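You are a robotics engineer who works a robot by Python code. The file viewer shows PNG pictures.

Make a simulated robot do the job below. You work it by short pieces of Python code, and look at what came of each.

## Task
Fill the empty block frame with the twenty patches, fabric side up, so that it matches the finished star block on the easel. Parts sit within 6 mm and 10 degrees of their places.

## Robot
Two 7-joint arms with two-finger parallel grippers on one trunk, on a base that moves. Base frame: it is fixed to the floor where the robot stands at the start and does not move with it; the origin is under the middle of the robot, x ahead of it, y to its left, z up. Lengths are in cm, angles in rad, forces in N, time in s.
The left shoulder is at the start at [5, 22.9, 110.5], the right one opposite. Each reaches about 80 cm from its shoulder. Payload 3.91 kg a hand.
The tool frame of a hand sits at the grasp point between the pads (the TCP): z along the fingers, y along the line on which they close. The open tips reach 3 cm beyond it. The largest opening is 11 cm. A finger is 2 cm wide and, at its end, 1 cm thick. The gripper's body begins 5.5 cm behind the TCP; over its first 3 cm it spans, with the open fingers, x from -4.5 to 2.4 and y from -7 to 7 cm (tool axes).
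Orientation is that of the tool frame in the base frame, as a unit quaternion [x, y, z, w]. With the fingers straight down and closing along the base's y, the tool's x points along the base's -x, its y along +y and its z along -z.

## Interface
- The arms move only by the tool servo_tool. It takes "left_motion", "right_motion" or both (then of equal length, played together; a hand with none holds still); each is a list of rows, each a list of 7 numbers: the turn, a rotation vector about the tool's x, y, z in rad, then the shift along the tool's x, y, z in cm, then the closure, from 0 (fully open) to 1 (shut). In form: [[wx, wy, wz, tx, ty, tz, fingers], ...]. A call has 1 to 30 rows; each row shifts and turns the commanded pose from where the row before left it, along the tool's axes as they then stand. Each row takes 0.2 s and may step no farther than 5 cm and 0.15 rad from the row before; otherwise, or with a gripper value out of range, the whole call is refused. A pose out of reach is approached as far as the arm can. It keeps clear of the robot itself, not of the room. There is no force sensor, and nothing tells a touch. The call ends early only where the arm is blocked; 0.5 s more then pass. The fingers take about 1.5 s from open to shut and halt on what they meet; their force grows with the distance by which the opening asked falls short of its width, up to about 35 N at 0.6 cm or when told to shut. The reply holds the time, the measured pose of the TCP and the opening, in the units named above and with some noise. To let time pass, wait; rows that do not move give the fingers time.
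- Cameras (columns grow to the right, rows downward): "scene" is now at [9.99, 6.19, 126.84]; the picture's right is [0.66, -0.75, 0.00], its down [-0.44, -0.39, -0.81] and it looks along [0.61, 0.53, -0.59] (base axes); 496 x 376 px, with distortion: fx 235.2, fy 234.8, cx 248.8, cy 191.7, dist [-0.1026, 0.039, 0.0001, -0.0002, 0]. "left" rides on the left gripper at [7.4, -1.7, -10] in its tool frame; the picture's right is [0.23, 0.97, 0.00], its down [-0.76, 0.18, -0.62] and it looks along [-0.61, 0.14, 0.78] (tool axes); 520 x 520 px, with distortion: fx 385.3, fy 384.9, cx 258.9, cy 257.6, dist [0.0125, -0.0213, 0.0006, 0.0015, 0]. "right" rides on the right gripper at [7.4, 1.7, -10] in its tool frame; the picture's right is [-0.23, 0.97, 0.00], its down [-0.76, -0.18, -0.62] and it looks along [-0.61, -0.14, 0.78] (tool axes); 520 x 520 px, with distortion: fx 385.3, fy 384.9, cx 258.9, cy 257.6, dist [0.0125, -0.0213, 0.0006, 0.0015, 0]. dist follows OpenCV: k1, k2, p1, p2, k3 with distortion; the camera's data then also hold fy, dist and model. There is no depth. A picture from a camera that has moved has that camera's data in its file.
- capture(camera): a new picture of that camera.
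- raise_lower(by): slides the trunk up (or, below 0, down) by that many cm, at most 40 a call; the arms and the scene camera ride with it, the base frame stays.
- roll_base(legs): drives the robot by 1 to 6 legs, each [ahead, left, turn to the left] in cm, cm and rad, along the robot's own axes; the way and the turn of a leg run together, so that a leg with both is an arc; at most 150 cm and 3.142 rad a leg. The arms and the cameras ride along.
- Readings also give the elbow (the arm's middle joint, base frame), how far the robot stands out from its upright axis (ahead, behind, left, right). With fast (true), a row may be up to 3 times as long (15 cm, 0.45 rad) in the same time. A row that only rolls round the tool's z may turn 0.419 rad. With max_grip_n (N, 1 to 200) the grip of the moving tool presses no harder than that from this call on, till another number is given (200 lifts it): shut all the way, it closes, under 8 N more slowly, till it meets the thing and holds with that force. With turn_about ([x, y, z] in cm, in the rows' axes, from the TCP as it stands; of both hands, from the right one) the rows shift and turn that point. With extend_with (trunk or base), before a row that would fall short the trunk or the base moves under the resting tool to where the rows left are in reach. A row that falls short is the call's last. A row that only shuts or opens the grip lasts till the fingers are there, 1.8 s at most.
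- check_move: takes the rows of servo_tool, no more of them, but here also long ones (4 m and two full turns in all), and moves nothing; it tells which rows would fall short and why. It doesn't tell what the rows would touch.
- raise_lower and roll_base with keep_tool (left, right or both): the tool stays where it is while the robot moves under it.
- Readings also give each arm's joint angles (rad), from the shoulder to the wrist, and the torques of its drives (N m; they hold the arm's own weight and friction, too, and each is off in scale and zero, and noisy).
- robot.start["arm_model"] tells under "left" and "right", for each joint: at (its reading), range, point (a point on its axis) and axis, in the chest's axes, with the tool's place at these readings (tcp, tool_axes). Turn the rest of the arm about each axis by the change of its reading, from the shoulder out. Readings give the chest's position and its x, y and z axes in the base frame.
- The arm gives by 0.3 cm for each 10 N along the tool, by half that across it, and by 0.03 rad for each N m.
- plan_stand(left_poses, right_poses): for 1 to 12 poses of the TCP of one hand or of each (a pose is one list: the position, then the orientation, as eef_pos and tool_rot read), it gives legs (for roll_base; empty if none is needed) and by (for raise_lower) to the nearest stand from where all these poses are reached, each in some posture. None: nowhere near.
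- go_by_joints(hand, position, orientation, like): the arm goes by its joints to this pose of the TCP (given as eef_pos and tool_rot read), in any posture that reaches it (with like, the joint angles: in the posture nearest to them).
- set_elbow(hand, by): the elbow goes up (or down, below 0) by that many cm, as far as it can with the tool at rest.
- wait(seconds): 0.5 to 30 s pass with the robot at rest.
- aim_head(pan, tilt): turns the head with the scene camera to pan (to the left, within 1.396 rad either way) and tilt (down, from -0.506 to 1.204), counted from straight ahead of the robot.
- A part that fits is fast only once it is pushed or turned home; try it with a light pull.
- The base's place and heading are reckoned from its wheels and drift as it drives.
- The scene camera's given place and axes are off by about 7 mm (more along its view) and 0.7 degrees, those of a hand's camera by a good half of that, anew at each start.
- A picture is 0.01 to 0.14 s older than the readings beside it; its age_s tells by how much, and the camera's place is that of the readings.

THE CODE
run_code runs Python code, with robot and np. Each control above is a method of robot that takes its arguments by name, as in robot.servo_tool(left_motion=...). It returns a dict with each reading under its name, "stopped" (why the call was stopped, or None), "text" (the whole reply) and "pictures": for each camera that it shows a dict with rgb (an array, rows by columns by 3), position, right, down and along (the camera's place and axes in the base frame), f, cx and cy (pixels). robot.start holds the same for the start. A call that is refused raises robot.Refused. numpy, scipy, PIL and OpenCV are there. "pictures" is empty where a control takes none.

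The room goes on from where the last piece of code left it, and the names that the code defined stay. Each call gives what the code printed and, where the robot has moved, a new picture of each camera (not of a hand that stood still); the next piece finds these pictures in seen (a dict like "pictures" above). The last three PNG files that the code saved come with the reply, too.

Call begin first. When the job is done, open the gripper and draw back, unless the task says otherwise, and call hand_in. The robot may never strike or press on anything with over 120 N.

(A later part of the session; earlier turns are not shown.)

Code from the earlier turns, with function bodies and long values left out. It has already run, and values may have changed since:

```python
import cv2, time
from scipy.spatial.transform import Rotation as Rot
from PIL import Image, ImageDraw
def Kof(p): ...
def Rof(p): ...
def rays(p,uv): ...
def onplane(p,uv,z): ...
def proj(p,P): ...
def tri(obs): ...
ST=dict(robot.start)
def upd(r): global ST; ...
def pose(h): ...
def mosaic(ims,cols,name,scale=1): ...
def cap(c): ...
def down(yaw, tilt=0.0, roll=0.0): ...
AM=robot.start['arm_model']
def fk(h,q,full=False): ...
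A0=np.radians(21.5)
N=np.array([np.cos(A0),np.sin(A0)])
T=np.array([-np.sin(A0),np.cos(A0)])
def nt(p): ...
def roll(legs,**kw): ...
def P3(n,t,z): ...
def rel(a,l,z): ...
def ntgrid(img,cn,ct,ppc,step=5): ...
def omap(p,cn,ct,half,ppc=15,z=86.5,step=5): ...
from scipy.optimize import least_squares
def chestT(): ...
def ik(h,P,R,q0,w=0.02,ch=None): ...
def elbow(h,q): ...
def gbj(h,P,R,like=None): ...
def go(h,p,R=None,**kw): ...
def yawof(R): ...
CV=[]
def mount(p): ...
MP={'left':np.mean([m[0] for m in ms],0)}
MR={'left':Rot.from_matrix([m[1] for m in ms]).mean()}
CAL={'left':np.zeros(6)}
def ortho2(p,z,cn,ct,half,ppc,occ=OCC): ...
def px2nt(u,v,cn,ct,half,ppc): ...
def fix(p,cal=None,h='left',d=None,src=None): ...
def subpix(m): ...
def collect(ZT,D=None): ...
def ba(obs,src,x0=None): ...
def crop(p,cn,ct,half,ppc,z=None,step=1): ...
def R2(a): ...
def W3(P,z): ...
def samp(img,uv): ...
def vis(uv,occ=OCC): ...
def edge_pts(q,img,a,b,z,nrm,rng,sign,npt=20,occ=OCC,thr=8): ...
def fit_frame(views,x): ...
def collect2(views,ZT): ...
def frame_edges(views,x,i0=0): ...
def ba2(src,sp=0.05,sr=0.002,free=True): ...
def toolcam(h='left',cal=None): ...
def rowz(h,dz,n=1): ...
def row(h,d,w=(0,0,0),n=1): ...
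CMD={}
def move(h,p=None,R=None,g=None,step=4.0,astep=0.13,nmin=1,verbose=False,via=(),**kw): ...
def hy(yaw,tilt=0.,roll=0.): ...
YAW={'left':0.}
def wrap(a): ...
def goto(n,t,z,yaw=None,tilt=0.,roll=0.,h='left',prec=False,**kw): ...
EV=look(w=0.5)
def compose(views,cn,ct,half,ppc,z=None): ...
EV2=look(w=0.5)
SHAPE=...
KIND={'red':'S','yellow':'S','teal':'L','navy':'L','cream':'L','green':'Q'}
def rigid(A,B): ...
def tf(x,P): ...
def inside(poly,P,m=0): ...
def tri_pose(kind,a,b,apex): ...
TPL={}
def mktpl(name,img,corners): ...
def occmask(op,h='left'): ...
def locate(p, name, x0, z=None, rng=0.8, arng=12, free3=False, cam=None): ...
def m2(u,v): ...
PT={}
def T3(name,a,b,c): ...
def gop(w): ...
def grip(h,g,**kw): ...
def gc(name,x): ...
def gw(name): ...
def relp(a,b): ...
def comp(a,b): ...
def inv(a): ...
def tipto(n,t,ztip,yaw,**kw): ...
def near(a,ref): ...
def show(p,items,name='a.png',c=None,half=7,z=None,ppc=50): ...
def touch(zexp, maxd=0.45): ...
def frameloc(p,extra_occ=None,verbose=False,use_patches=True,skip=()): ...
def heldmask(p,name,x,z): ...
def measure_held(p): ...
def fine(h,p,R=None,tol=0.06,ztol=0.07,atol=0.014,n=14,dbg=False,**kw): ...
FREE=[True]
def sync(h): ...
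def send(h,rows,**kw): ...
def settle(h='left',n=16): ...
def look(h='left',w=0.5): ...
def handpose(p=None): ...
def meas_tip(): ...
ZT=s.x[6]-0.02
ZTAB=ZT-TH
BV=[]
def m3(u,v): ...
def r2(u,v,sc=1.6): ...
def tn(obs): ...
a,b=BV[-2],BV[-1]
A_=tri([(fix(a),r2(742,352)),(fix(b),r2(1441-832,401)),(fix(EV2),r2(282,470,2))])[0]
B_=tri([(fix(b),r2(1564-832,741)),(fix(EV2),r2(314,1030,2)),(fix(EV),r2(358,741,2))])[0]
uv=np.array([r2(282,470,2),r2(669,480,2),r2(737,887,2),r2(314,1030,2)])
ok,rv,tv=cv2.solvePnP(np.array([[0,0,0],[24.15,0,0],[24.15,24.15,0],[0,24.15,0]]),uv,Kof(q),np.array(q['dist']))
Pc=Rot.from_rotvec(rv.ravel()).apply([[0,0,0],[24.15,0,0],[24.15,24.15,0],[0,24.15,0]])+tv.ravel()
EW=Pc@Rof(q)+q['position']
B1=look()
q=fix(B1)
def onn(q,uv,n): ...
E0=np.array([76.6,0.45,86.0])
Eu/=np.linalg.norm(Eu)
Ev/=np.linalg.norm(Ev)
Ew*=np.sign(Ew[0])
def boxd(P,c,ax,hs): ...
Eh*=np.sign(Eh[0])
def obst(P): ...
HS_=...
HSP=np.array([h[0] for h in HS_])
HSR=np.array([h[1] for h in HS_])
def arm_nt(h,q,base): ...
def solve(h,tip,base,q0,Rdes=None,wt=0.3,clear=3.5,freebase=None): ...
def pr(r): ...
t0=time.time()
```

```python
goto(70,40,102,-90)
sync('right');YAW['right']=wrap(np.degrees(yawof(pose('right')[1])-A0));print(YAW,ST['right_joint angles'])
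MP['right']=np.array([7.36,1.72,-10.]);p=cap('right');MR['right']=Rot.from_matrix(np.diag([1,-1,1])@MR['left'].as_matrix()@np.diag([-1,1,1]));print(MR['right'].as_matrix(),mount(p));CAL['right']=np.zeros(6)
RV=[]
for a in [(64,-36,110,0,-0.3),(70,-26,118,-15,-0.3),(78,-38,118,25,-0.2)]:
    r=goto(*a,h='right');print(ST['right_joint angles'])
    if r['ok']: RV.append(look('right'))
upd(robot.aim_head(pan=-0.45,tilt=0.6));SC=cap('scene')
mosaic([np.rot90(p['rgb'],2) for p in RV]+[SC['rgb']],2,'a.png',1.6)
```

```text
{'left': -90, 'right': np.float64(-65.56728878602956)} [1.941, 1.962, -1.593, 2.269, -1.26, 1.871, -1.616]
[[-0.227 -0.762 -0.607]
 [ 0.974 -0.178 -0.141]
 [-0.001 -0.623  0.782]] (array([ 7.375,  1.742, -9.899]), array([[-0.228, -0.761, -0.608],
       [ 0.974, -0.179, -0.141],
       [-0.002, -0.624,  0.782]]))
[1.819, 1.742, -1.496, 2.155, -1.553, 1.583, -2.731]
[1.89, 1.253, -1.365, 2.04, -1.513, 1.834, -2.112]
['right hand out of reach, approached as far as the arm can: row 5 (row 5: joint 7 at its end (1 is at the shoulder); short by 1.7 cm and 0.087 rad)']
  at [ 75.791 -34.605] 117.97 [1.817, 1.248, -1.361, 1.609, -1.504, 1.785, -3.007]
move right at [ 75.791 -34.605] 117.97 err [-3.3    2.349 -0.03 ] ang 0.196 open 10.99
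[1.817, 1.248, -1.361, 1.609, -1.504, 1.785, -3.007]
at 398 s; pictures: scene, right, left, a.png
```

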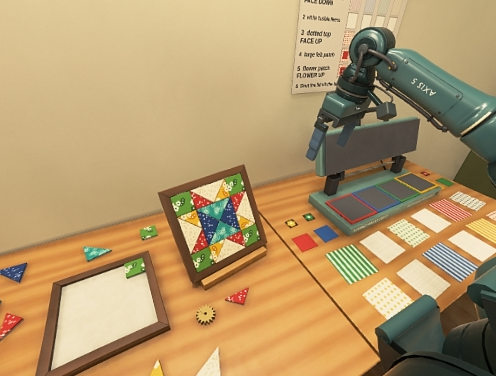

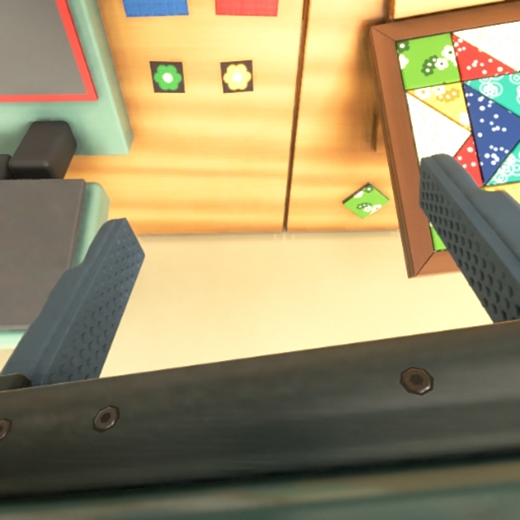

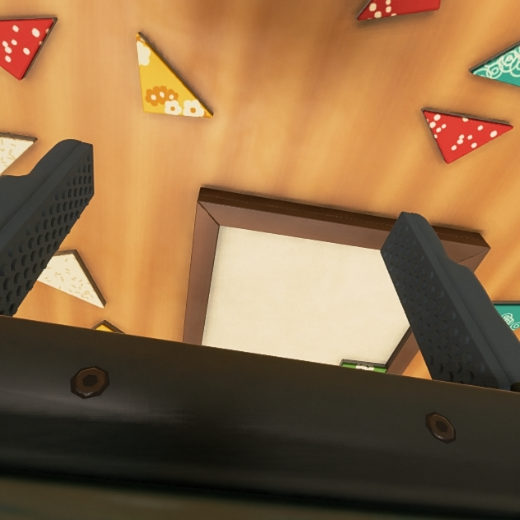

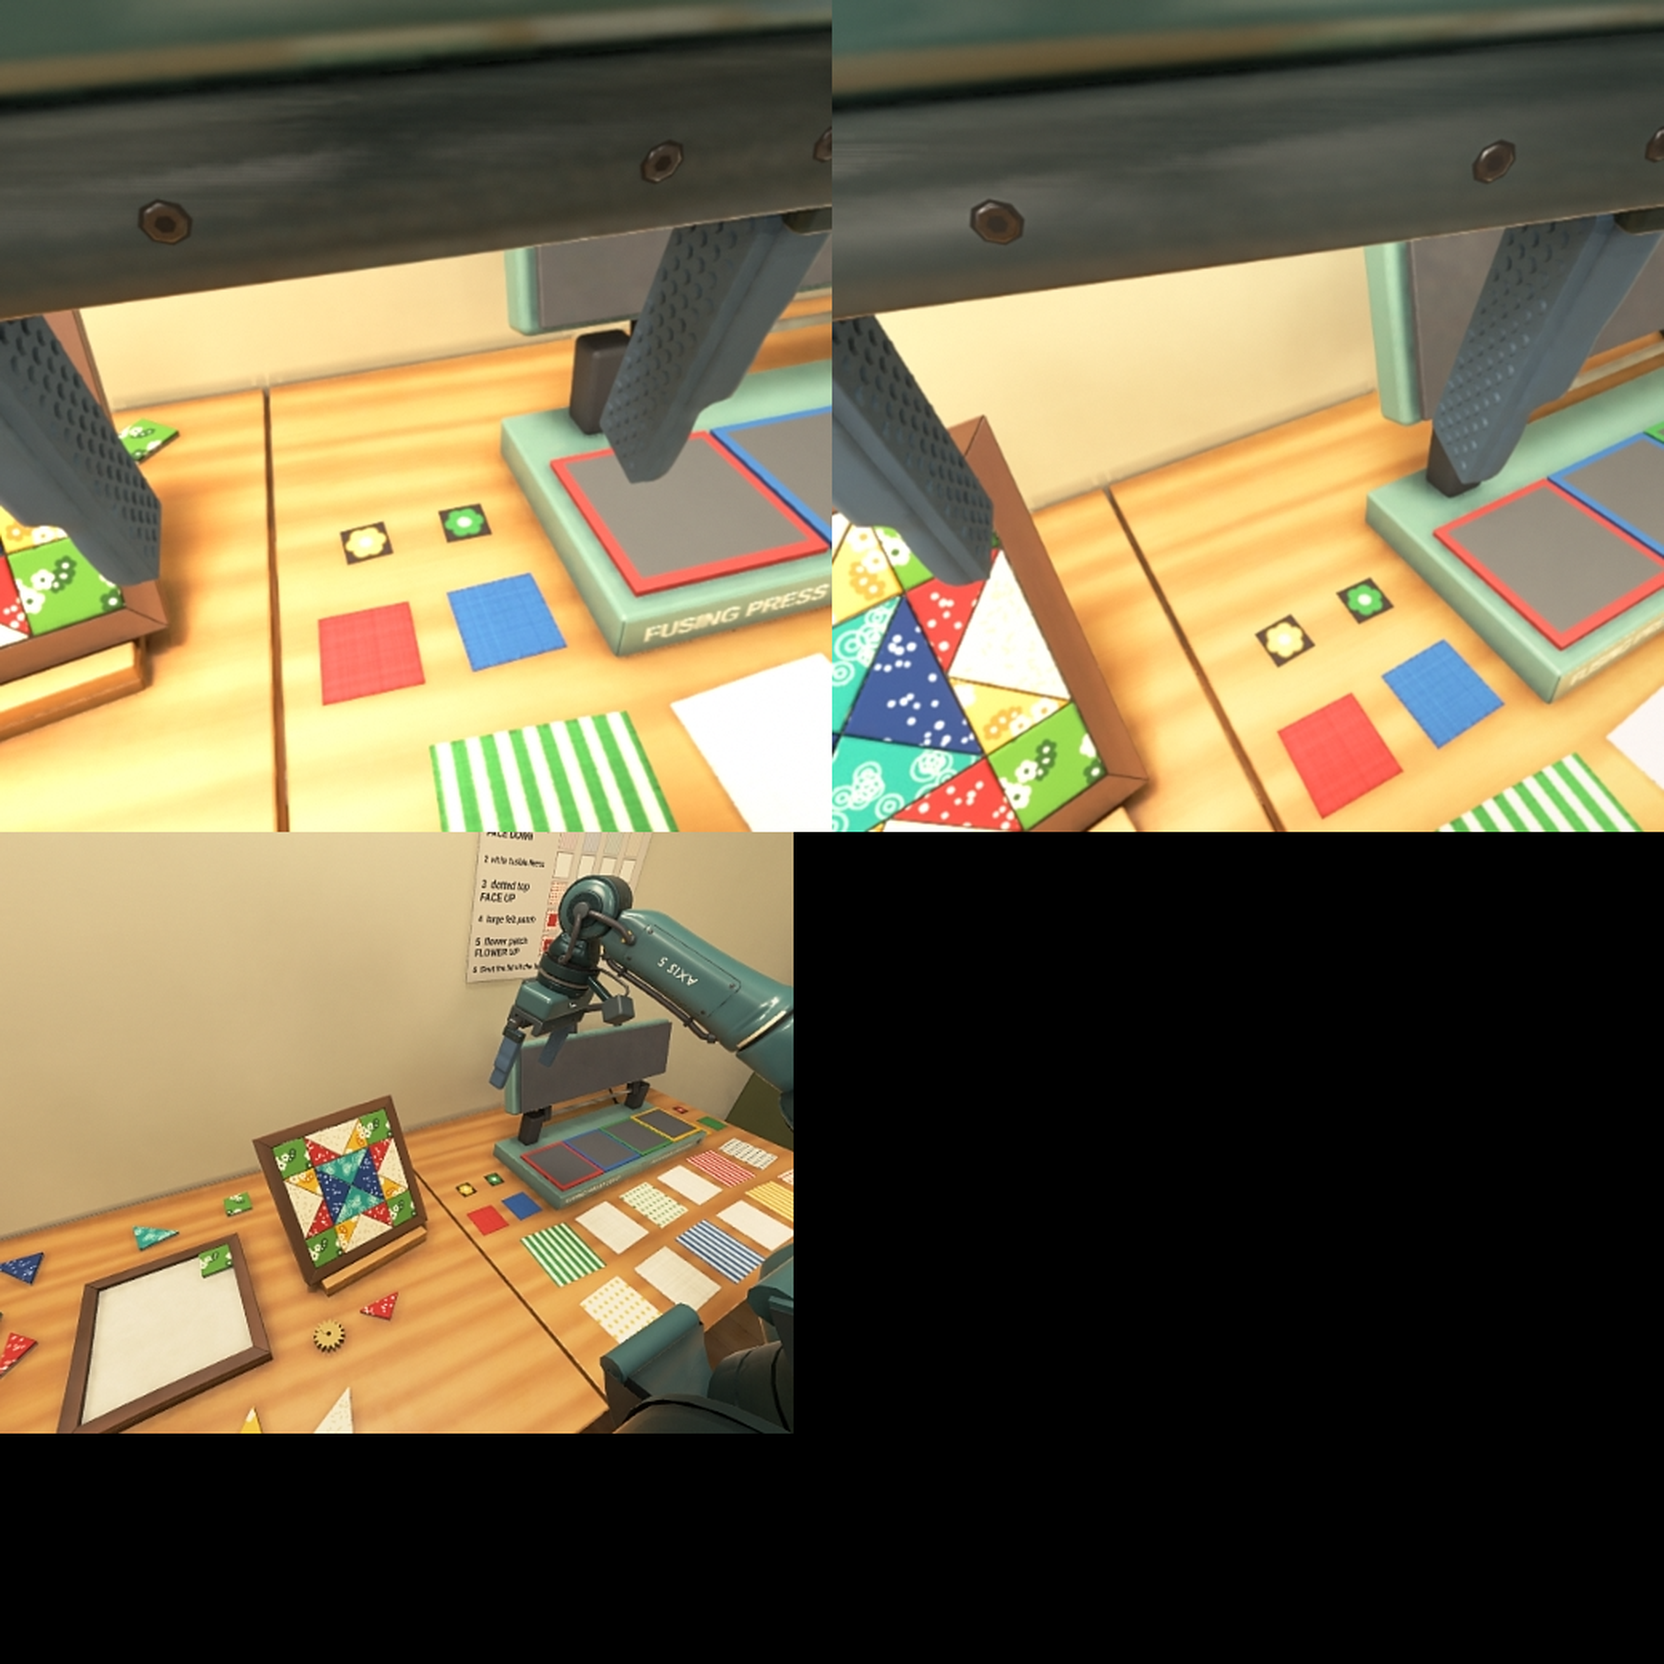

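```python
def tnr(obs):
    X,e=tri([(p,uv) for p,uv in obs]);return np.r_[nt(X),X[2]].round(2),np.round(e,2)
a,b=RV
print('press back left top',tnr([(a,r2(501,421)),(b,r2(1368-832,493))]))
print('press front left bottom',tnr([(a,r2(618,657)),(b,r2(1549-832,702))]))
print('lid bottom left',tnr([(a,r2(527,334)),(b,r2(1412-832,424))]))
print('easel BR',tnr([(a,r2(166,626)),(b,r2(1148-832,778))]))
print('seam back',tnr([(a,r2(265,389)),(b,r2(1108-832,488))]))
print('green',nt(onplane(seen['right'],[[343,204],[367,182],[389,200],[363,217]],ZT)))
def obst(P):
    d1=boxd(P,E0+Eu*12.07+Ev*12.07+Ew*1.15,[Eu,Ev,Ew],np.array([12.1,12.1,1.15]))
    d2=boxd(P,np.array([86,-10.6,84.5]),[Eu,Eh,[0,0,1]],np.array([10.2,8.6,0.7]))
    fa=np.array([92.1,-3.1,84.7]);fb=E0+Eu*5+Ev*17+Ew*2.3;fd=(fb-fa);Lf=np.linalg.norm(fd);fd/=Lf;fn=np.cross(Eu,fd);fn*=np.sign(fn[0])
    d3=boxd(P,(fa+fb)/2+Eu*6.5-fn*2,[Eu,fd,fn],np.array([7,Lf/2,2]))
    d4=110.7-P[:,0];d5=boxd(P,np.array([80,20.5,85.1]),np.eye(3),np.array([12.6,12.6,1.1]))
    d6=P[:,2]-84.06
    d7=np.minimum(boxd(P,np.array([87,-68,86]),np.eye(3),np.array([11,25,2.5])),boxd(P,np.array([95,-68,100]),np.eye(3),np.array([4,25,16])))
    return np.c_[d1,d2,d3,d4,d5,d6,d7]
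def ntR(yaw,tilt): return down(np.radians(yaw),tilt).as_matrix()   # in n,t axes
def pinch_opts(h,k,base,q0s):
    name,x=PT[k];c=gc(name,x);out=[]
    for yaw in ([x[2]+90*j for j in range(4)] if KIND[name]=='Q' else [x[2]+90,x[2]-90]):
        yaw=wrap(yaw)
        for tilt in np.arange(-0.6,1.05,0.15):
            if abs(tilt)>0.01 and np.cos(np.radians(yaw))*tilt>0.1: continue
            R=ntR(yaw,tilt);best=None
            if np.linalg.norm(np.r_[c,84.3]-22*R[:,2]-arm_nt(h,q0s[0],base)[2][0])>60.6: continue
            for q0 in q0s:
                r=solve(h,np.r_[c,84.3+abs(np.sin(tilt))],base,q0,Rdes=R,wt=0,clear=3.)
                if best is None or r['cost']<best['cost']: best=r
            best['yaw']=yaw;best['tl']=tilt;out.append(best)
    return sorted(out,key=lambda r:r['cost']+2*abs(r['tl']))
t0=time.time()
qR=[np.array([1.5,0.6,-1.5,0.8,-1.5,0.9,q7]) for q7 in(-1.5,1.5)]
for base in [(30.3,8.3,0.4,112),(30,1,0.4,112),(28.5,0,0.6,114)]:
    for r in pinch_opts('right','green4',base,qR)[:3]: print(round(r['yaw']),round(r['tl'],2),end=' ');pr(r)
print(time.time()-t0)
```

```text
press back left top (array([ 93.77, -48.29,  88.  ]), array([0.17, 0.17]))
press front left bottom (array([ 73.45, -48.54,  84.43]), array([0.14, 0.14]))
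lid bottom left (array([ 89.49, -48.54,  97.98]), array([0.19, 0.19]))
easel BR (array([ 80.9 , -22.74,  86.93]), array([0.16, 0.16]))
seam back (array([110.38, -28.77,  85.17]), array([0.18, 0.18]))
green [[105.558 -20.16 ]
 [101.439 -17.558]
 [104.934 -13.456]
 [108.38  -16.525]]
-130 0.75 q [ 1.24  1.2  -1.46  0.96 -0.91  0.84 -1.03] base [ 30.3   8.3   0.4 112. ] err 0.00 tilt 43 dir 50 cost 0.0 clear [ 3.3  3.7  4.   3.4 26.5  4.4  8.1] camside [0.47 0.56 0.68]
-130 0.9 q [ 1.13  1.23 -1.39  0.97 -0.68  0.76 -1.24] base [ 30.3   8.3   0.4 112. ] err 0.00 tilt 51 dir 50 cost 0.0 clear [ 4.6  2.7  3.8  4.3 27.   3.2  6.3] camside [0.4  0.48 0.78]
-130 0.6 q [ 1.37  1.15 -1.6   0.91 -0.99  0.92 -0.95] base [ 30.3   8.3   0.4 112. ] err 0.02 tilt 36 dir 51 cost 1.3 clear [ 2.3  4.4  4.   2.  26.1  5.3  9.5] camside [0.52 0.62 0.59]
-130 0.75 q [ 1.27  1.13 -1.49  1.09 -1.07  0.74 -0.8 ] base [ 30.    1.    0.4 112. ] err 0.00 tilt 43 dir 50 cost 0.0 clear [ 3.3  3.7  4.   3.4 26.5  4.4  7.3] camside [0.47 0.56 0.68]
-130 0.9 q [ 1.17  1.17 -1.42  1.12 -0.85  0.62 -1.01] base [ 30.    1.    0.4 112. ] err 0.00 tilt 51 dir 50 cost 0.0 clear [ 4.6  2.7  3.8  4.3 27.   3.2  6.2] camside [0.4  0.48 0.78]
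-130 0.6 q [ 1.34  1.08 -1.51  1.03 -1.2   0.87 -0.7 ] base [ 30.    1.    0.4 112. ] err 0.01 tilt 36 dir 50 cost 1.1 clear [ 2.2  4.5  3.9  2.  26.   5.4  8.4] camside [0.52 0.62 0.58]
-130 0.75 q [ 1.2   1.4  -1.56  1.16 -0.87  0.63 -0.92] base [ 28.5   0.    0.6 114. ] err 0.00 tilt 43 dir 50 cost 0.0 clear [ 3.3  3.7  4.   3.4 26.5  4.4  7.4] camside [0.47 0.56 0.68]
-130 0.9 q [ 1.07  1.42 -1.51  1.17 -0.51  0.53 -1.25] base [ 28.5   0.    0.6 114. ] err 0.00 tilt 51 dir 50 cost 0.0 clear [ 4.6  2.7  3.8  4.3 27.   3.2  6.3] camside [0.4  0.48 0.78]
-130 0.6 q [ 1.26  1.35 -1.56  1.11 -1.07  0.77 -0.76] base [ 28.5   0.    0.6 114. ] err 0.01 tilt 36 dir 50 cost 1.1 clear [ 2.2  4.5  3.9  2.  26.   5.4  8.4] camside [0.52 0.62 0.58]
25.753629684448242
at 398 s; pictures: none, as the robot has not moved
```

```python
_fix0=fix
def fix(p,cal=None,h=None,d=None,src=None): return _fix0(p,cal,p.get('h','left') if h is None else h,d,src)
def toolcam(h='left',cal=None):
    cal=CAL[h] if cal is None else cal
    q=dict(CV[0]);Rc=Rot.from_rotvec(cal[3:]).as_matrix()@MR[h].as_matrix();q['position']=MP[h]+cal[:3];q['right'],q['down'],q['along']=Rc.T;return q
def occmask(op,h='left'):
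    m=np.zeros((520,520),np.uint8);cv2.fillPoly(m,[np.array([[0,312],[520,388],[520,520],[0,520]] if h=='left' else [[0,385],[520,316],[520,520],[0,520]])],1)
    for sg in(-1,1):
        for (y0,y1,z0,z1,x1) in [(-0.03,1.35,0,3.07,1.1),(-0.03,2.0,-5.5,0.7,1.2),(0.3,2.6,-5.5,-3.2,1.7)]:
            B=np.array([[x,sg*(op/2+y),z] for x in(-x1,x1) for y in(y0,y1) for z in(z0,z1)])
            uv=proj(toolcam(h),B);uv=uv[uv[:,0]>-5000]
            cv2.fillConvexPoly(m,cv2.convexHull(np.round(uv).astype(np.int32)),1)
    return cv2.dilate(m,np.ones((3,3),np.uint8))
def look(h='left',w=0.5):
    if w: upd(robot.wait(seconds=w))
    p=cap(h);p['h']=h;p['op']=ST[h+'_opening'];p['occ']=occmask(p['op'],h)
    p['mp'],p['mr']=p['tp'],p['tr'];p['tp'],p['tr']=CMD[h]
    return p
goto(66,-18,106,-60,h='right');settle('right',16)
RC=[];c0=np.array([68.5,-8.5])
for yaw,zt,back,side in [(-30,6,1,0),(-90,6,0,0),(-90,12,3,0),(-150,7,-1,0),(-210,7,-1,0),(-270,6,0,0),(-270,12,3,0)]:
    y_=np.radians(yaw);pp=c0-back*np.array([np.cos(y_),np.sin(y_)])
    r=goto(*pp,ZTAB+zt+3,yaw,h='right')
    if r['ok']:
        p=look('right');o=locate(p,'red',PT['red2'][1],rng=1.2,arng=6);print(yaw,o);p['o']=o[0];RC.append(p)
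mosaic([p['rgb'] for p in RC],4,'a.png',0.7)
```

```text
-30 (array([  71.122,   -8.739, -176.783]), 0.9970812563852195, np.float64(1.0))
-90 (array([  70.819,   -9.311, -176.591]), 0.993060290411501, np.float64(1.0))
-90 (array([  70.811,   -9.349, -176.655]), 0.9958084401444175, np.float64(1.0))
-150 (array([  70.139,   -9.38 , -177.065]), 0.9955708056899764, np.float64(1.0))
-210 (array([  69.784,   -8.824, -176.91 ]), 0.9951777863535284, np.float64(1.0))
-270 (array([  70.083,   -8.225, -176.707]), 0.9936948035597305, np.float64(1.0))
-270 (array([  70.145,   -8.201, -176.803]), 0.9913858545116706, np.float64(1.0))
at 427 s; pictures: scene, right, a.png
```

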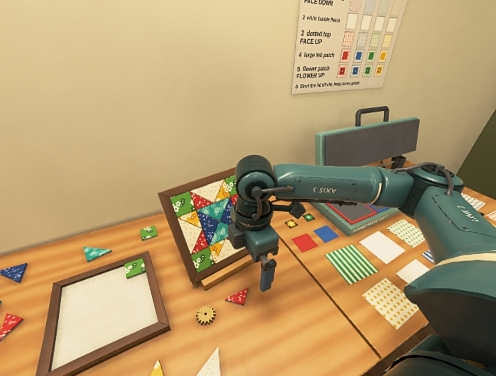

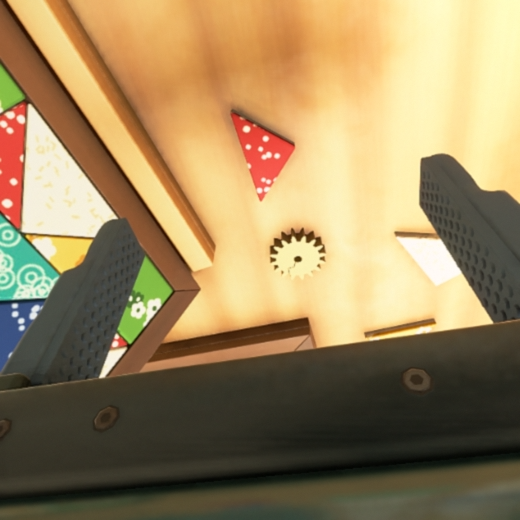

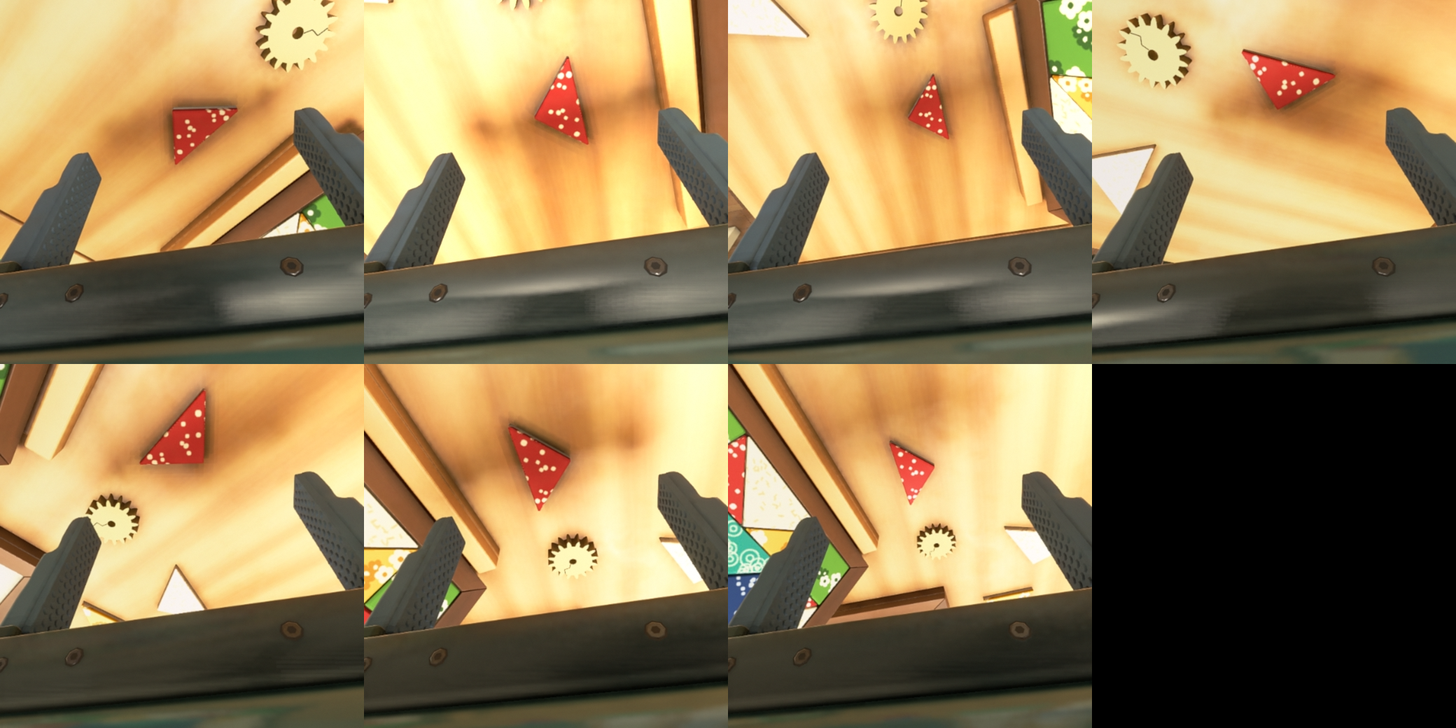

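```python
Lc=onplane(toolcam('left'),[[92.5,144],[93,197],[402,212],[381,250]],3.0);print(Lc)
fpts=np.array([[Lc[[0,2],0].mean(),-5.62,3],[Lc[[1,3],0].mean(),-5.62,3],[Lc[[0,2],0].mean(),5.62,3],[Lc[[1,3],0].mean(),5.62,3]]);fuv=np.array([[125,218],[145,256],[421,158],[419,203]])
ob=[]
for p in RC:
    x6=locate(p,'red',p['o'],rng=0,free3=True)[0];Pm=SHAPE['S']*0.7+[0.4,0];Pc=Pm-TPL['red']['P'].mean(0)
    ob.append((p,proj(fix(p),W3(tf(x6,Pm),ZT+x6[3]+Pc@x6[4:6]))))
def f(x):
    return np.r_[np.concatenate([(proj(fix(p,x[:6]),W3(tf(x[6:9],Pm),ZT))-uv).ravel() for p,uv in ob]),(proj(toolcam('right',x[:6]),fpts)-fuv).ravel()/2,x[:3]/0.4,x[3:6]/0.008]
s_=least_squares(f,np.r_[np.zeros(6),70.5,-8.7,-176.5]);print(s_.x,np.sqrt(np.mean(s_.fun**2)),s_.fun[-14:]);CAL['right']=s_.x[:6];PT['red2'][1]=s_.x[6:9]
goto(62,-28,112,-130,h='right')
goto(62,42,112,-90)
def resync():
    for h in('left','right'):
        sync(h);YAW[h]=YAW[h]+wrap(np.degrees(yawof(pose(h)[1])-A0)-YAW[h])
r=roll([[0,0,0.33]]);resync()
r=upd(robot.raise_lower(by=-6));resync();print(r['stopped'],ST['chest position'],YAW,nt(pose('left')[0]),nt(pose('right')[0]))
upd(robot.aim_head(pan=-0.55,tilt=0.55));
```

```text
[[ 1.028 -5.691  3.   ]
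 [-1.083 -5.725  3.   ]
 [ 1.017  5.734  3.   ]
 [-0.867  5.743  3.   ]]
[   0.488   -0.404    0.065   -0.001    0.002   -0.003   70.451   -8.767 -176.599] 0.39385419522275084 [ 0.695 -0.476  0.802 -0.127 -0.244 -0.693 -0.025  0.69   1.22  -1.011  0.162 -0.07   0.274 -0.437]
STOPPED: stopped in leg 1: the robot was blocked (the scanner: something stands in the base's way); the commanded pose is now the measured one
base [25.26, 17.95, 0.58] nt [30.081  7.443] dt 4.20 ['stands out: [40.8, 29.5, 59.8, 60.0]', "stopped in leg 1: the robot was blocked (the scanner: something stands in the base's way); the commanded pose is now the measured one"]
None [24.94, 18.13, 114.95] {'left': np.float64(-78.11710405789438), 'right': np.float64(-118.1472712771114)} [54.219 47.794] [ 68.618 -20.591]
at 439 s; pictures: scene, right, left
```

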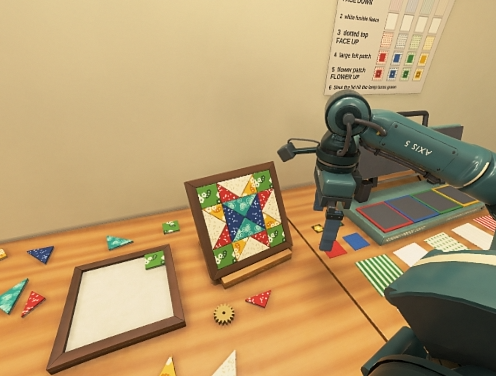

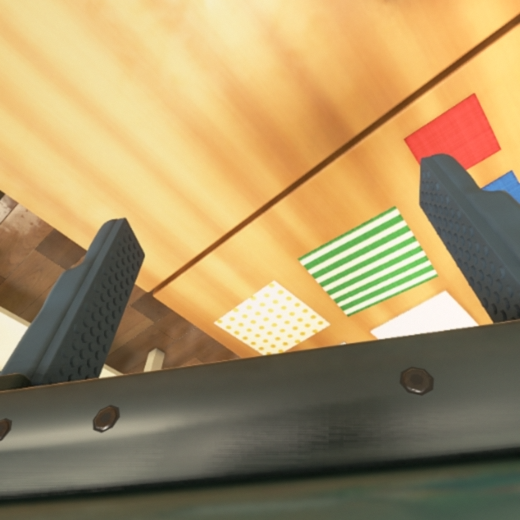

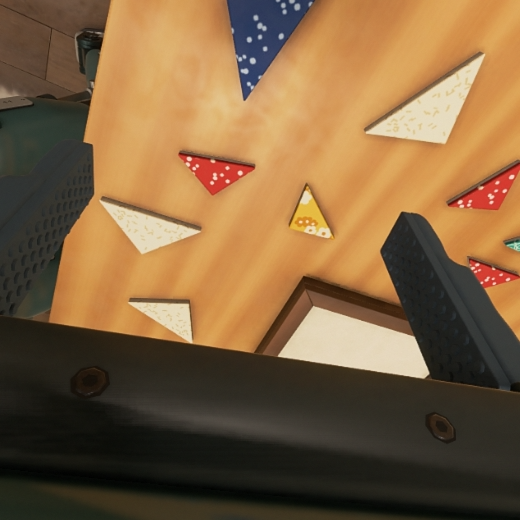

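```python
settle('left',10);p=look()
for k in ['red1','yellow1','cream4','red4','cream1']:
    name,x=PT[k];o=locate(p,name,x,rng=1.5,arng=6);print(k,o[0]-x,round(o[1],2))
def curbase():
    c,Rc=chestT();return (*nt(c),np.arctan2(Rc[1,0],Rc[0,0])-A0,c[2])
b=curbase();print(b,ST['right_joint angles'])
for z in (115,111):
    for r in pinch_opts('right','green4',(*b[:3],z),qR[:1])[:3]: print(round(r['yaw']),round(r['tl'],2),end=' ');pr(r)
```

```text
red1 [ 0.298 -0.22  -0.129] 0.99
yellow1 [ 0.232 -0.236  0.175] 0.97
cream4 [ 0.268 -0.19  -0.091] 0.97
red4 [ 0.223 -0.199  0.065] 0.99
cream1 [ 0.324 -0.179 -0.16 ] 0.93
(np.float64(29.871554749610087), np.float64(7.729904064155465), np.float64(0.2003035708394469), np.float64(114.95)) [1.431, 1.464, -1.058, 2.185, -1.358, 1.88, -0.127]
-130 0.75 q [ 1.34  0.72 -1.68  0.52 -0.7   0.89 -1.23] base [ 29.87   7.73   0.2  115.  ] err 0.00 tilt 43 dir 50 cost 0.0 clear [ 2.9  3.6  4.   3.4 26.5  4.4  8. ] camside [0.47 0.56 0.68]
-130 0.9 q [ 1.22  0.76 -1.43  0.56 -0.7   0.87 -1.35] base [ 29.87   7.73   0.2  115.  ] err 0.00 tilt 51 dir 50 cost 0.0 clear [ 4.3  2.7  3.8  4.3 27.   3.2  6.3] camside [0.4  0.48 0.78]
140 0.45 q [ 1.57  0.31 -2.45  0.42 -1.1   1.03  1.04] base [ 29.87   7.73   0.2  115.  ] err 0.09 tilt 22 dir -43 cost 53.7 clear [-4.   6.   3.   1.9 20.1  7.  20.1] camside [ 0.7  -0.6   0.38]
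-130 0.75 q [ 1.34  0.78 -1.44  0.64 -0.99  0.96 -1.07] base [ 29.87   7.73   0.2  111.  ] err 0.00 tilt 43 dir 50 cost 0.0 clear [ 3.2  3.7  4.   3.4 26.5  4.4  8.1] camside [0.47 0.56 0.68]
-130 0.9 q [ 1.27  0.83 -1.41  0.69 -0.81  0.87 -1.21] base [ 29.87   7.73   0.2  111.  ] err 0.00 tilt 51 dir 50 cost 0.0 clear [ 4.6  2.7  3.8  4.3 27.   3.2  6.3] camside [0.4  0.48 0.78]
-130 0.6 q [ 1.44  0.71 -1.68  0.54 -0.89  1.01 -1.06] base [ 29.87   7.73   0.2  111.  ] err 0.02 tilt 37 dir 50 cost 2.3 clear [ 1.9  4.4  4.   2.2 26.2  5.2  9.3] camside [0.51 0.61 0.6 ]
at 446 s; pictures: scene
```

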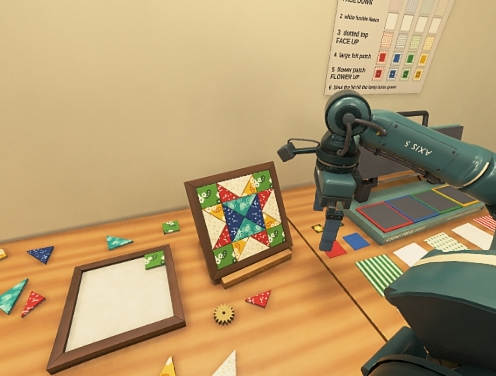

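```python
OO=np.zeros(2)
def nt(p): p=np.array(p)[...,:2]-OO; return np.array([p@N,p@T]).T
def xy(n,t): return OO+n*N+t*T
def W3(P,z):
    P=np.atleast_2d(P);return np.c_[OO+P[:,:1]*N+P[:,1:2]*T,np.broadcast_to(z,len(P))]
def shiftmap(G):
    # G: pose (n,t,deg) that maps the old map into the current coordinates
    global OO,A0,N,T
    OO=xy(G[0],G[1]);A0=A0+np.radians(G[2]);N=np.array([np.cos(A0),np.sin(A0)]);T=np.array([-np.sin(A0),np.cos(A0)])
    for h in YAW: YAW[h]-=G[2]
shiftmap([0.27,-0.2,0])
def tiptilt(n,t,z,yaw,tilt):
    # TCP for a finger-tip centre at n,t,z
    return np.r_[n,t,z]-3*ntR(yaw,tilt)[:,2]
def clearance_now(h):
    P,R,S,rad=arm_nt(h,np.array(ST[h+'_joint angles']),curbase());d=obst(S)-rad[:,None];return d[:-2].min(0).round(1)
def precheck(h,wps):
    q=np.array(ST[h+'_joint angles']);p0,R0=CMD[h];worst=np.full(7,99.);emax=0
    for w in wps:
        c=tiptilt(*w);p1=P3(*c);R1=hy(w[3],w[4]);rv=(R0.inv()*R1).as_rotvec()
        for f in np.linspace(0,1,7)[1:]:
            q,e=ik(h,p0+(p1-p0)*f,R0*Rot.from_rotvec(rv*f),q,w=0.05);emax=max(emax,e)
            P,R,S,rad=arm_nt(h,q,curbase());worst=np.minimum(worst,(obst(S)-rad[:,None])[:-2].min(0))
        p0,R0=p1,R1;print('  ',w,q.round(2),'e %.2f'%emax,worst.round(1))
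    return emax,worst
def gotip(h,n,t,z,yaw,tilt,**kw): return goto(*tiptilt(n,t,z,yaw,tilt),yaw,tilt,h=h,**kw)
r=upd(robot.raise_lower(by=-2));resync();print(r['stopped'])
wps=[(72,-30,100,-130,0.2),(84,-32,95,-130,0.8),(98,-27,90,-130,0.8),(102.5,-20.8,88,-130,0.8),(105.1,-17.7,87,-130,0.8),(105.1,-17.7,85,-130,0.8)]
precheck('right',wps)
```

```text
None
   (72, -30, 100, -130, 0.2) [ 1.42  1.74 -1.16  1.97 -1.36  1.62 -0.41] e 0.00 [15.7 24.6 16.4 30.6 34.7 22.5 16.1]
   (84, -32, 95, -130, 0.8) [ 1.38  1.68 -1.49  1.55 -0.87  0.96 -1.06] e 0.00 [15.1 18.8 16.4 25.  34.7 14.   5.8]
   (98, -27, 90, -130, 0.8) [ 1.35  1.16 -1.49  0.99 -0.85  0.96 -1.14] e 0.00 [ 4.9 11.9 10.  11.  34.7  9.  -0.5]
   (102.5, -20.8, 88, -130, 0.8) [ 1.34  0.94 -1.51  0.82 -0.87  0.91 -1.11] e 0.00 [ 2.4  7.1  4.9  6.5 29.9  7.  -0.5]
   (105.1, -17.7, 87, -130, 0.8) [ 1.34  0.79 -1.5   0.64 -0.87  0.92 -1.14] e 0.00 [ 2.4  5.1  4.   3.9 26.9  6.  -0.5]
   (105.1, -17.7, 85, -130, 0.8) [ 1.3   0.76 -1.48  0.58 -0.84  0.91 -1.19] e 0.00 [ 2.4  3.2  3.7  3.9 26.4  4.  -0.5]
at 447 s; pictures: scene, right, left
```

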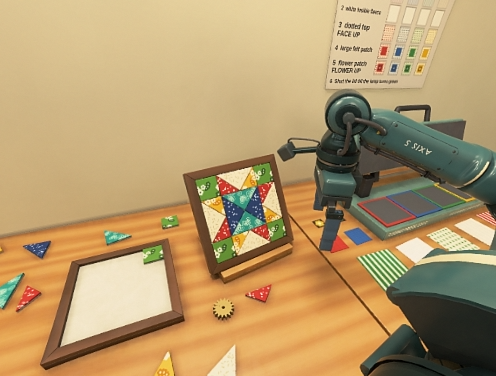

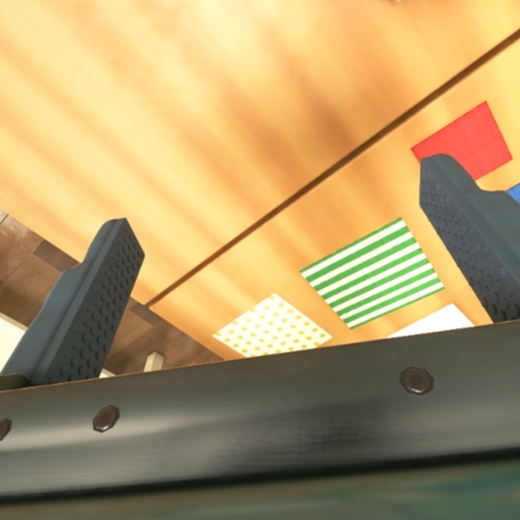

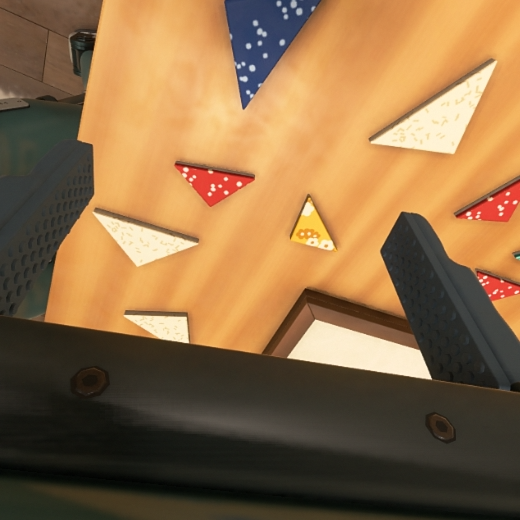

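```python
_ob=obst
def obst(P):
    d=_ob(P);d[:,6]=np.minimum(boxd(P,np.array([83.6,-73,86]),np.eye(3),np.array([10.5,25,2.5])),boxd(P,np.array([90.5,-73,100]),np.eye(3),np.array([4,25,16])));return d
wps=[(72,-30,100,-150,0.3),(86,-32,95,-160,0.8),(99,-30,91,-158,0.8),(103,-24,89,-140,0.8),(105.1,-17.7,87.5,-130,0.8),(105.1,-17.7,85,-130,0.8)]
precheck('right',wps)
```

```text
(72, -30, 100, -150, 0.3) [ 1.43  1.83 -1.19  2.07 -1.4   1.48 -0.06] e 0.00 [16.  24.7 16.7 31.3 34.6 22.5 16.6]
   (86, -32, 95, -160, 0.8) [ 1.36  1.74 -1.48  1.84 -1.51  0.65 -0.07] e 0.00 [10.9 15.3 12.8 25.2 34.6 14.   8.2]
   (99, -30, 91, -158, 0.8) [ 1.34  1.29 -1.48  1.3  -1.39  0.64 -0.29] e 0.00 [ 4.  11.4  9.  12.1 34.6 10.   6.8]
   (103, -24, 89, -140, 0.8) [ 1.27  1.02 -1.35  0.92 -1.09  0.84 -0.87] e 0.00 [ 3.   8.6  6.7  6.8 31.9  8.   6.8]
   (105.1, -17.7, 87.5, -130, 0.8) [ 1.28  0.79 -1.31  0.65 -1.04  0.96 -1.09] e 0.00 [ 3.   5.6  4.1  3.9 27.1  6.5  6.8]
   (105.1, -17.7, 85, -130, 0.8) [ 1.24  0.75 -1.29  0.58 -1.01  0.95 -1.16] e 0.00 [ 3.   3.2  3.7  3.9 26.4  4.   6.8]
at 447 s; pictures: none, as the robot has not moved
```

```python
grip('right',gop(6.6))
for w in wps[:3]:
    r=gotip('right',*w,step=2.5,astep=0.1);print(ST['right_joint angles'],clearance_now('right'))
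    if not r['ok']: break
settle('right',8)
p=look('right');print(locate(p,'green',PT['green4'][1],rng=1.5))
```

```text
[1.389, 1.84, -1.154, 2.065, -1.384, 1.459, -0.068] [17.7 25.8 20.  31.3 38.  22.5 16.5]
[1.293, 1.747, -1.412, 1.847, -1.501, 0.649, -0.082] [10.9 15.2 12.8 25.3 37.7 14.   8.3]
[1.241, 1.286, -1.361, 1.297, -1.419, 0.667, -0.293] [ 4.2 11.4  9.3 12.  35.8  9.9  6.6]
(array([104.786, -16.915, -40.384]), 0.9847488233114542, np.float64(1.0))
at 459 s; pictures: scene, right
```

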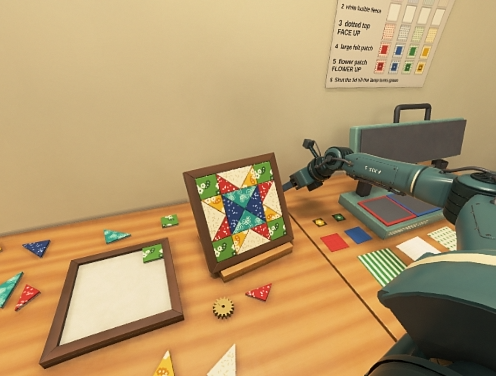

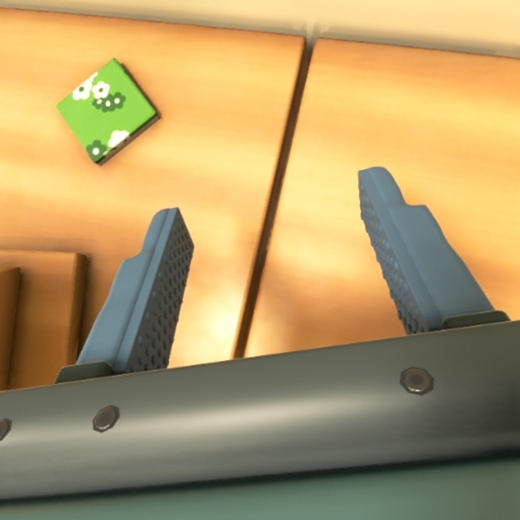

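```python
x=np.array([104.79,-16.92,-40.4]);TL=0.8
def tilt_target(name,x,yaw,tilt):
    c=gc(name,x);d=np.array([np.cos(np.radians(yaw)),np.sin(np.radians(yaw))])
    return c-np.sign(tilt)*np.cos(tilt)*d*(abs(tilt)>0.05),abs(np.sin(tilt))
c,dz=tilt_target('green',x,x[2]-90,TL)
for w in [wps[3],(c[0]-0.6,c[1]-0.7,87.3,x[2]-90,TL)]:
    r=gotip('right',*w,step=1.5,astep=0.08);print(ST['right_joint angles'],clearance_now('right'))
    if not r['ok']: break
p=look('right');o=locate(p,'green',x,rng=0.6);print(o,locate(p,'green',o[0],rng=0,free3=True));x=o[0]
```

```text
[1.279, 1.025, -1.351, 0.929, -1.087, 0.841, -0.862] [ 3.4  8.7  6.7  7.  31.9  8.   8.2]
[1.276, 0.824, -1.314, 0.737, -1.056, 0.93, -1.035] [ 2.7  5.3  3.3  4.4 26.4  6.3 13.2]
(array([104.508, -16.981, -40.183]), 0.9759721934501423, np.float64(1.0)) (array([104.521, -16.946, -40.177,  -0.144,   0.005,  -0.001]), 0.9782568475558121, np.float64(1.0))
at 462 s; pictures: scene, right
```

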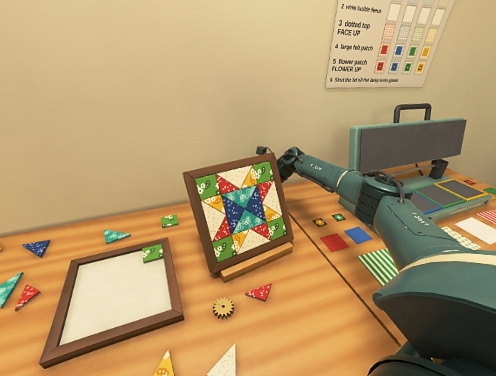

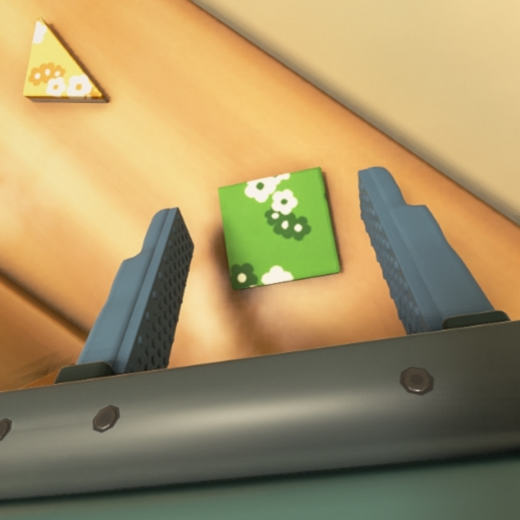

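```python
def jz(h):
    P,R,pts,axs=fk(h,ST[h+'_joint angles'],True);tip=P+3*R[:,2]
    return np.array([np.cross(axs[i],tip-pts[i]) for i in range(7)])
def tau(h): return np.array(ST[h+'_joint torques'])
def feel(h,dmax,step=0.1,thr=2.0,dbg=False):
    # go down in small steps until an upward force shows; returns (depth gone, force)
    FREE[0]=False;B=[tau(h)];d=0;F=0
    try:
        while d<dmax-1e-6:
            move(h,CMD[h][0]+[0,0,-step]);d+=step
            j=jz(h)[:4,2];F=-(j@(tau(h)-np.mean(B,0))[:4])/(j@j)*100
            if dbg: print('  d %.2f F %.1f z %.2f cmd %.2f'%(d,F,pose(h)[0][2],CMD[h][0][2]))
            if F>thr: break
            if F<0.8: B.append(tau(h))
    finally: FREE[0]=True
    return d,F
c,dz=tilt_target('green',x,x[2]-90,TL)
gotip('right',*c,ZTAB+dz+0.6,x[2]-90,TL,step=0.8);move('right',CMD['right'][0]+[0,0,-0.15])
print(clearance_now('right'))
d,F=feel('right',0.9,dbg=True)
zc=ZTAB+dz+0.45-d+F/25;print('contact',zc-dz)
assert F>2
gotip('right',*c,zc+0.05,x[2]-90,TL)
grip('right',1.0,max_grip_n=12);p1=look('right');print(ST['right_opening'])
gotip('right',*c,zc+1.2,x[2]-90,TL,step=0.6);p2=look('right');print(ST['right_opening'],locate(p2,'green',x,z=ZT+1.15,rng=0.4,free3=True))
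mosaic([p1['rgb'],p2['rgb']],2,'a.png',1.3)
```

```text
[ 2.3  3.2  2.8  4.1 25.3  4.3 13.8]
  d 0.10 F 0.1 z 87.22 cmd 87.22
  d 0.20 F 0.0 z 87.10 cmd 87.12
  d 0.30 F -0.5 z 87.02 cmd 87.02
  d 0.40 F 0.1 z 86.95 cmd 86.92
  d 0.50 F 0.0 z 86.79 cmd 86.82
  d 0.60 F 1.2 z 86.77 cmd 86.72
  d 0.70 F 3.1 z 86.76 cmd 86.62
contact 83.93520022785168
4.84
4.84 (array([104.449, -16.867, -40.431,  -0.272,   0.086,   0.056]), 0.9256941093216536, np.float64(0.9940546967895363))
at 471 s; pictures: scene, right, a.png
```

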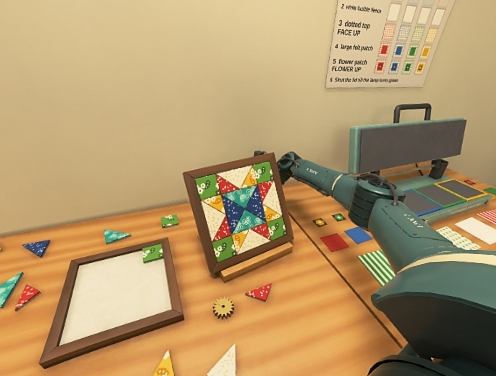

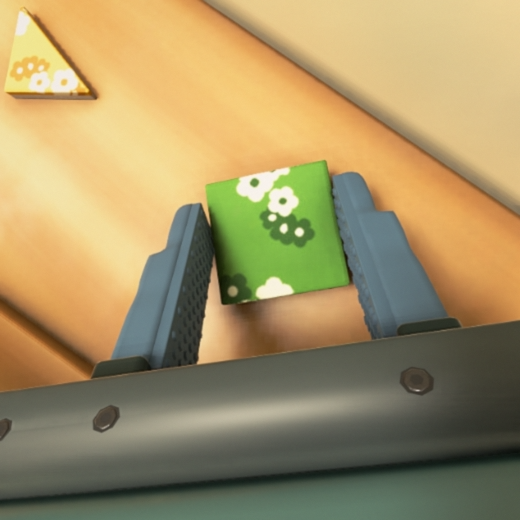

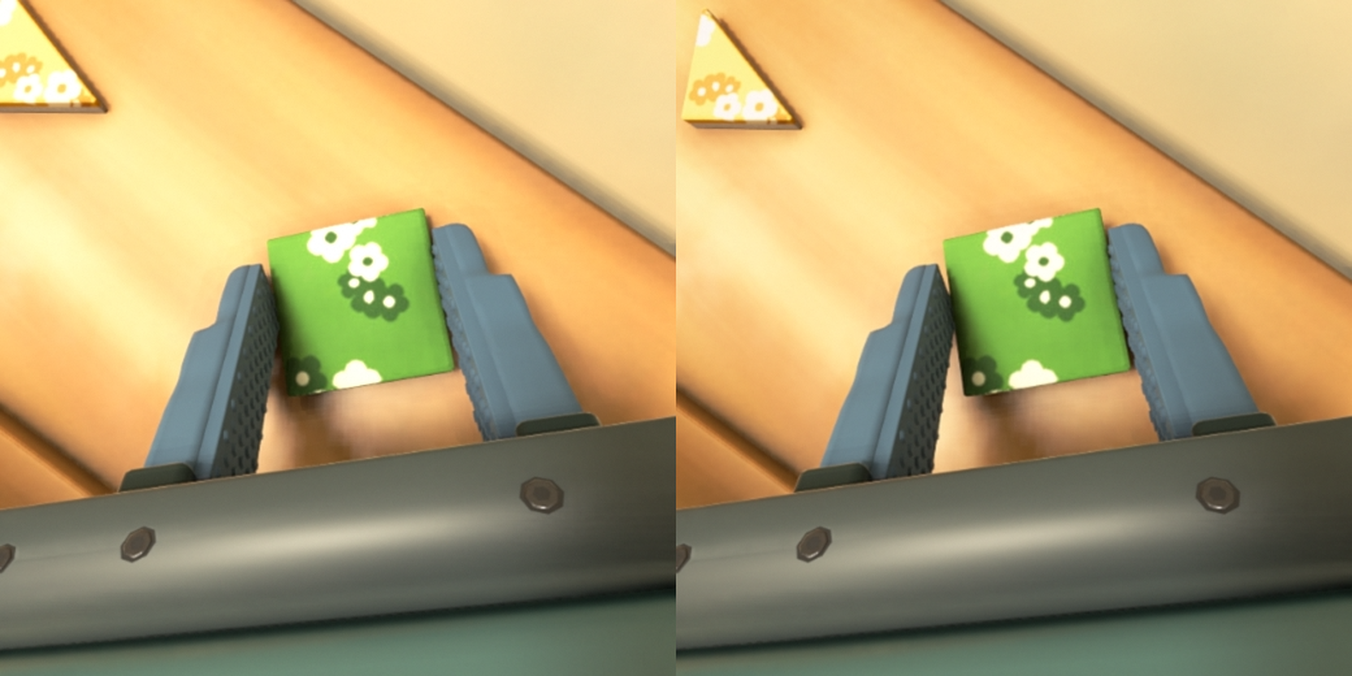

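```python
YW=x[2]-90;zoff=zc-ZTAB
back=[(c[0]-0.6,c[1]-0.7,87.5,YW,TL),(103,-24,89,-140,TL),(99,-30,91,-158,TL),(86,-32,93,-160,TL),(70,-24,93,-140,TL),(61,-9,88,-115,TL),(61,-9,86,-115,TL)]
e,w=precheck('right',back)
assert e<0.1 and w.min()>1.5
for w in back:
    r=gotip('right',*w,step=2,astep=0.08);print(ST['right_joint angles'],clearance_now('right'),ST['right_opening'])
    if not r['ok']: break
```

```text
(np.float64(104.35736308379835), np.float64(-17.148809089220276), 87.5, np.float64(-130.18278071390566), 0.8) [ 1.28  0.84 -1.32  0.77 -1.07  0.93 -1.02] e 0.00 [ 2.2  4.   2.8  4.2 25.5  5.1 13.3]
   (103, -24, 89, -140, 0.8) [ 1.27  1.02 -1.34  0.93 -1.1   0.85 -0.86] e 0.00 [ 2.2  4.   2.8  4.2 25.5  5.1  8.4]
   (99, -30, 91, -158, 0.8) [ 1.32  1.29 -1.45  1.31 -1.4   0.66 -0.28] e 0.00 [ 2.2  4.   2.8  4.2 25.5  5.1  6.8]
   (86, -32, 93, -160, 0.8) [ 1.3   1.73 -1.48  1.84 -1.52  0.59 -0.08] e 0.00 [ 2.2  4.   2.8  4.2 25.5  5.1  6.8]
   (70, -24, 93, -140, 0.8) [ 1.38  2.14 -1.63  2.31 -1.24  0.6  -0.57] e 0.00 [ 2.2  4.   2.8  4.2 25.5  5.1  6.8]
   (61, -9, 88, -115, 0.8) [-0.04  2.05 -0.8   2.49  0.75  0.14 -2.74] e 2.45 [ 2.2  4.   2.8  4.2 24.6  5.1  6.8]
   (61, -9, 86, -115, 0.8) [ 0.02  1.95 -0.88  2.49  0.92  0.05 -2.98] e 2.45 [ 2.2  4.   2.8  4.2 24.   4.1  6.8]
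Traceback (most recent call last):
  File "code58", line 5, in <module>
    assert e<0.1 and w.min()>1.5
           ^^^^^^^^^^^^^^^^^^^^^
AssertionError
at 471 s; pictures: none, as the robot has not moved
```

```python
back=back[:4]+[(74,-22,93,-125,TL),(66,-14,91,-90,TL),(61,-9.5,88,-75,TL),(61,-9.5,86,-75,TL)]
e,w=precheck('right',back)
assert e<0.1 and w.min()>1.5
for w in back:
    r=gotip('right',*w,step=2,astep=0.08);print(ST['right_joint angles'],clearance_now('right'),ST['right_opening'])
    if not r['ok']: break
```

```text
(np.float64(104.35736308379835), np.float64(-17.148809089220276), 87.5, np.float64(-130.18278071390566), 0.8) [ 1.28  0.84 -1.32  0.77 -1.07  0.93 -1.02] e 0.00 [ 2.2  4.   2.8  4.2 25.5  5.1 13.3]
   (103, -24, 89, -140, 0.8) [ 1.27  1.02 -1.34  0.93 -1.1   0.85 -0.86] e 0.00 [ 2.2  4.   2.8  4.2 25.5  5.1  8.4]
   (99, -30, 91, -158, 0.8) [ 1.32  1.29 -1.45  1.31 -1.4   0.66 -0.28] e 0.00 [ 2.2  4.   2.8  4.2 25.5  5.1  6.8]
   (86, -32, 93, -160, 0.8) [ 1.3   1.73 -1.48  1.84 -1.52  0.59 -0.08] e 0.00 [ 2.2  4.   2.8  4.2 25.5  5.1  6.8]
   (74, -22, 93, -125, 0.8) [ 1.42  1.91 -1.61  2.1  -1.03  0.76 -0.86] e 0.00 [ 2.2  4.   2.8  4.2 25.5  5.1  6.8]
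   (66, -14, 91, -90, 0.8) [ 1.44  1.79 -1.69  2.17 -0.9   1.   -1.3 ] e 0.00 [ 2.2  4.   2.8  4.2 25.5  5.1  6.8]
   (61, -9.5, 88, -75, 0.8) [ 1.39  1.67 -1.76  2.26 -0.96  0.97 -1.4 ] e 0.00 [ 2.2  4.   2.8  4.2 22.4  5.1  6.8]
   (61, -9.5, 86, -75, 0.8) [ 1.36  1.65 -1.8   2.23 -0.98  0.92 -1.44] e 0.00 [ 2.2  4.   2.8  4.2 21.7  5.   6.8]
[1.272, 0.846, -1.312, 0.777, -1.068, 0.92, -1.016] [ 2.7  5.5  3.2  4.8 26.5  6.5 13.2] 4.84
[1.264, 1.023, -1.323, 0.925, -1.107, 0.846, -0.864] [ 3.5  8.7  6.8  6.9 32.   8.   8.2] 4.84
[1.319, 1.295, -1.459, 1.309, -1.401, 0.641, -0.281] [ 4.  11.3  9.1 12.2 35.6 10.   6.8] 4.84
[1.272, 1.737, -1.452, 1.838, -1.511, 0.588, -0.082] [ 9.9 13.5 12.5 25.3 37.6 11.9  8.3] 4.84
[1.379, 1.911, -1.58, 2.103, -1.016, 0.747, -0.88] [13.  15.7 15.6 34.3 33.3 11.9 16.4] 4.84
[1.37, 1.787, -1.63, 2.171, -0.887, 0.983, -1.311] [11.2 11.4 13.6 37.7 29.1  9.9 21. ] 4.84
[1.302, 1.674, -1.679, 2.255, -0.953, 0.963, -1.412] [11.1 10.5 16.3 40.2 22.3  6.9 23.2] 4.84
[1.264, 1.648, -1.712, 2.229, -0.967, 0.915, -1.456] [10.2  9.4 16.7 40.1 21.6  4.9 22.3] 4.84
at 482 s; pictures: scene, right
```

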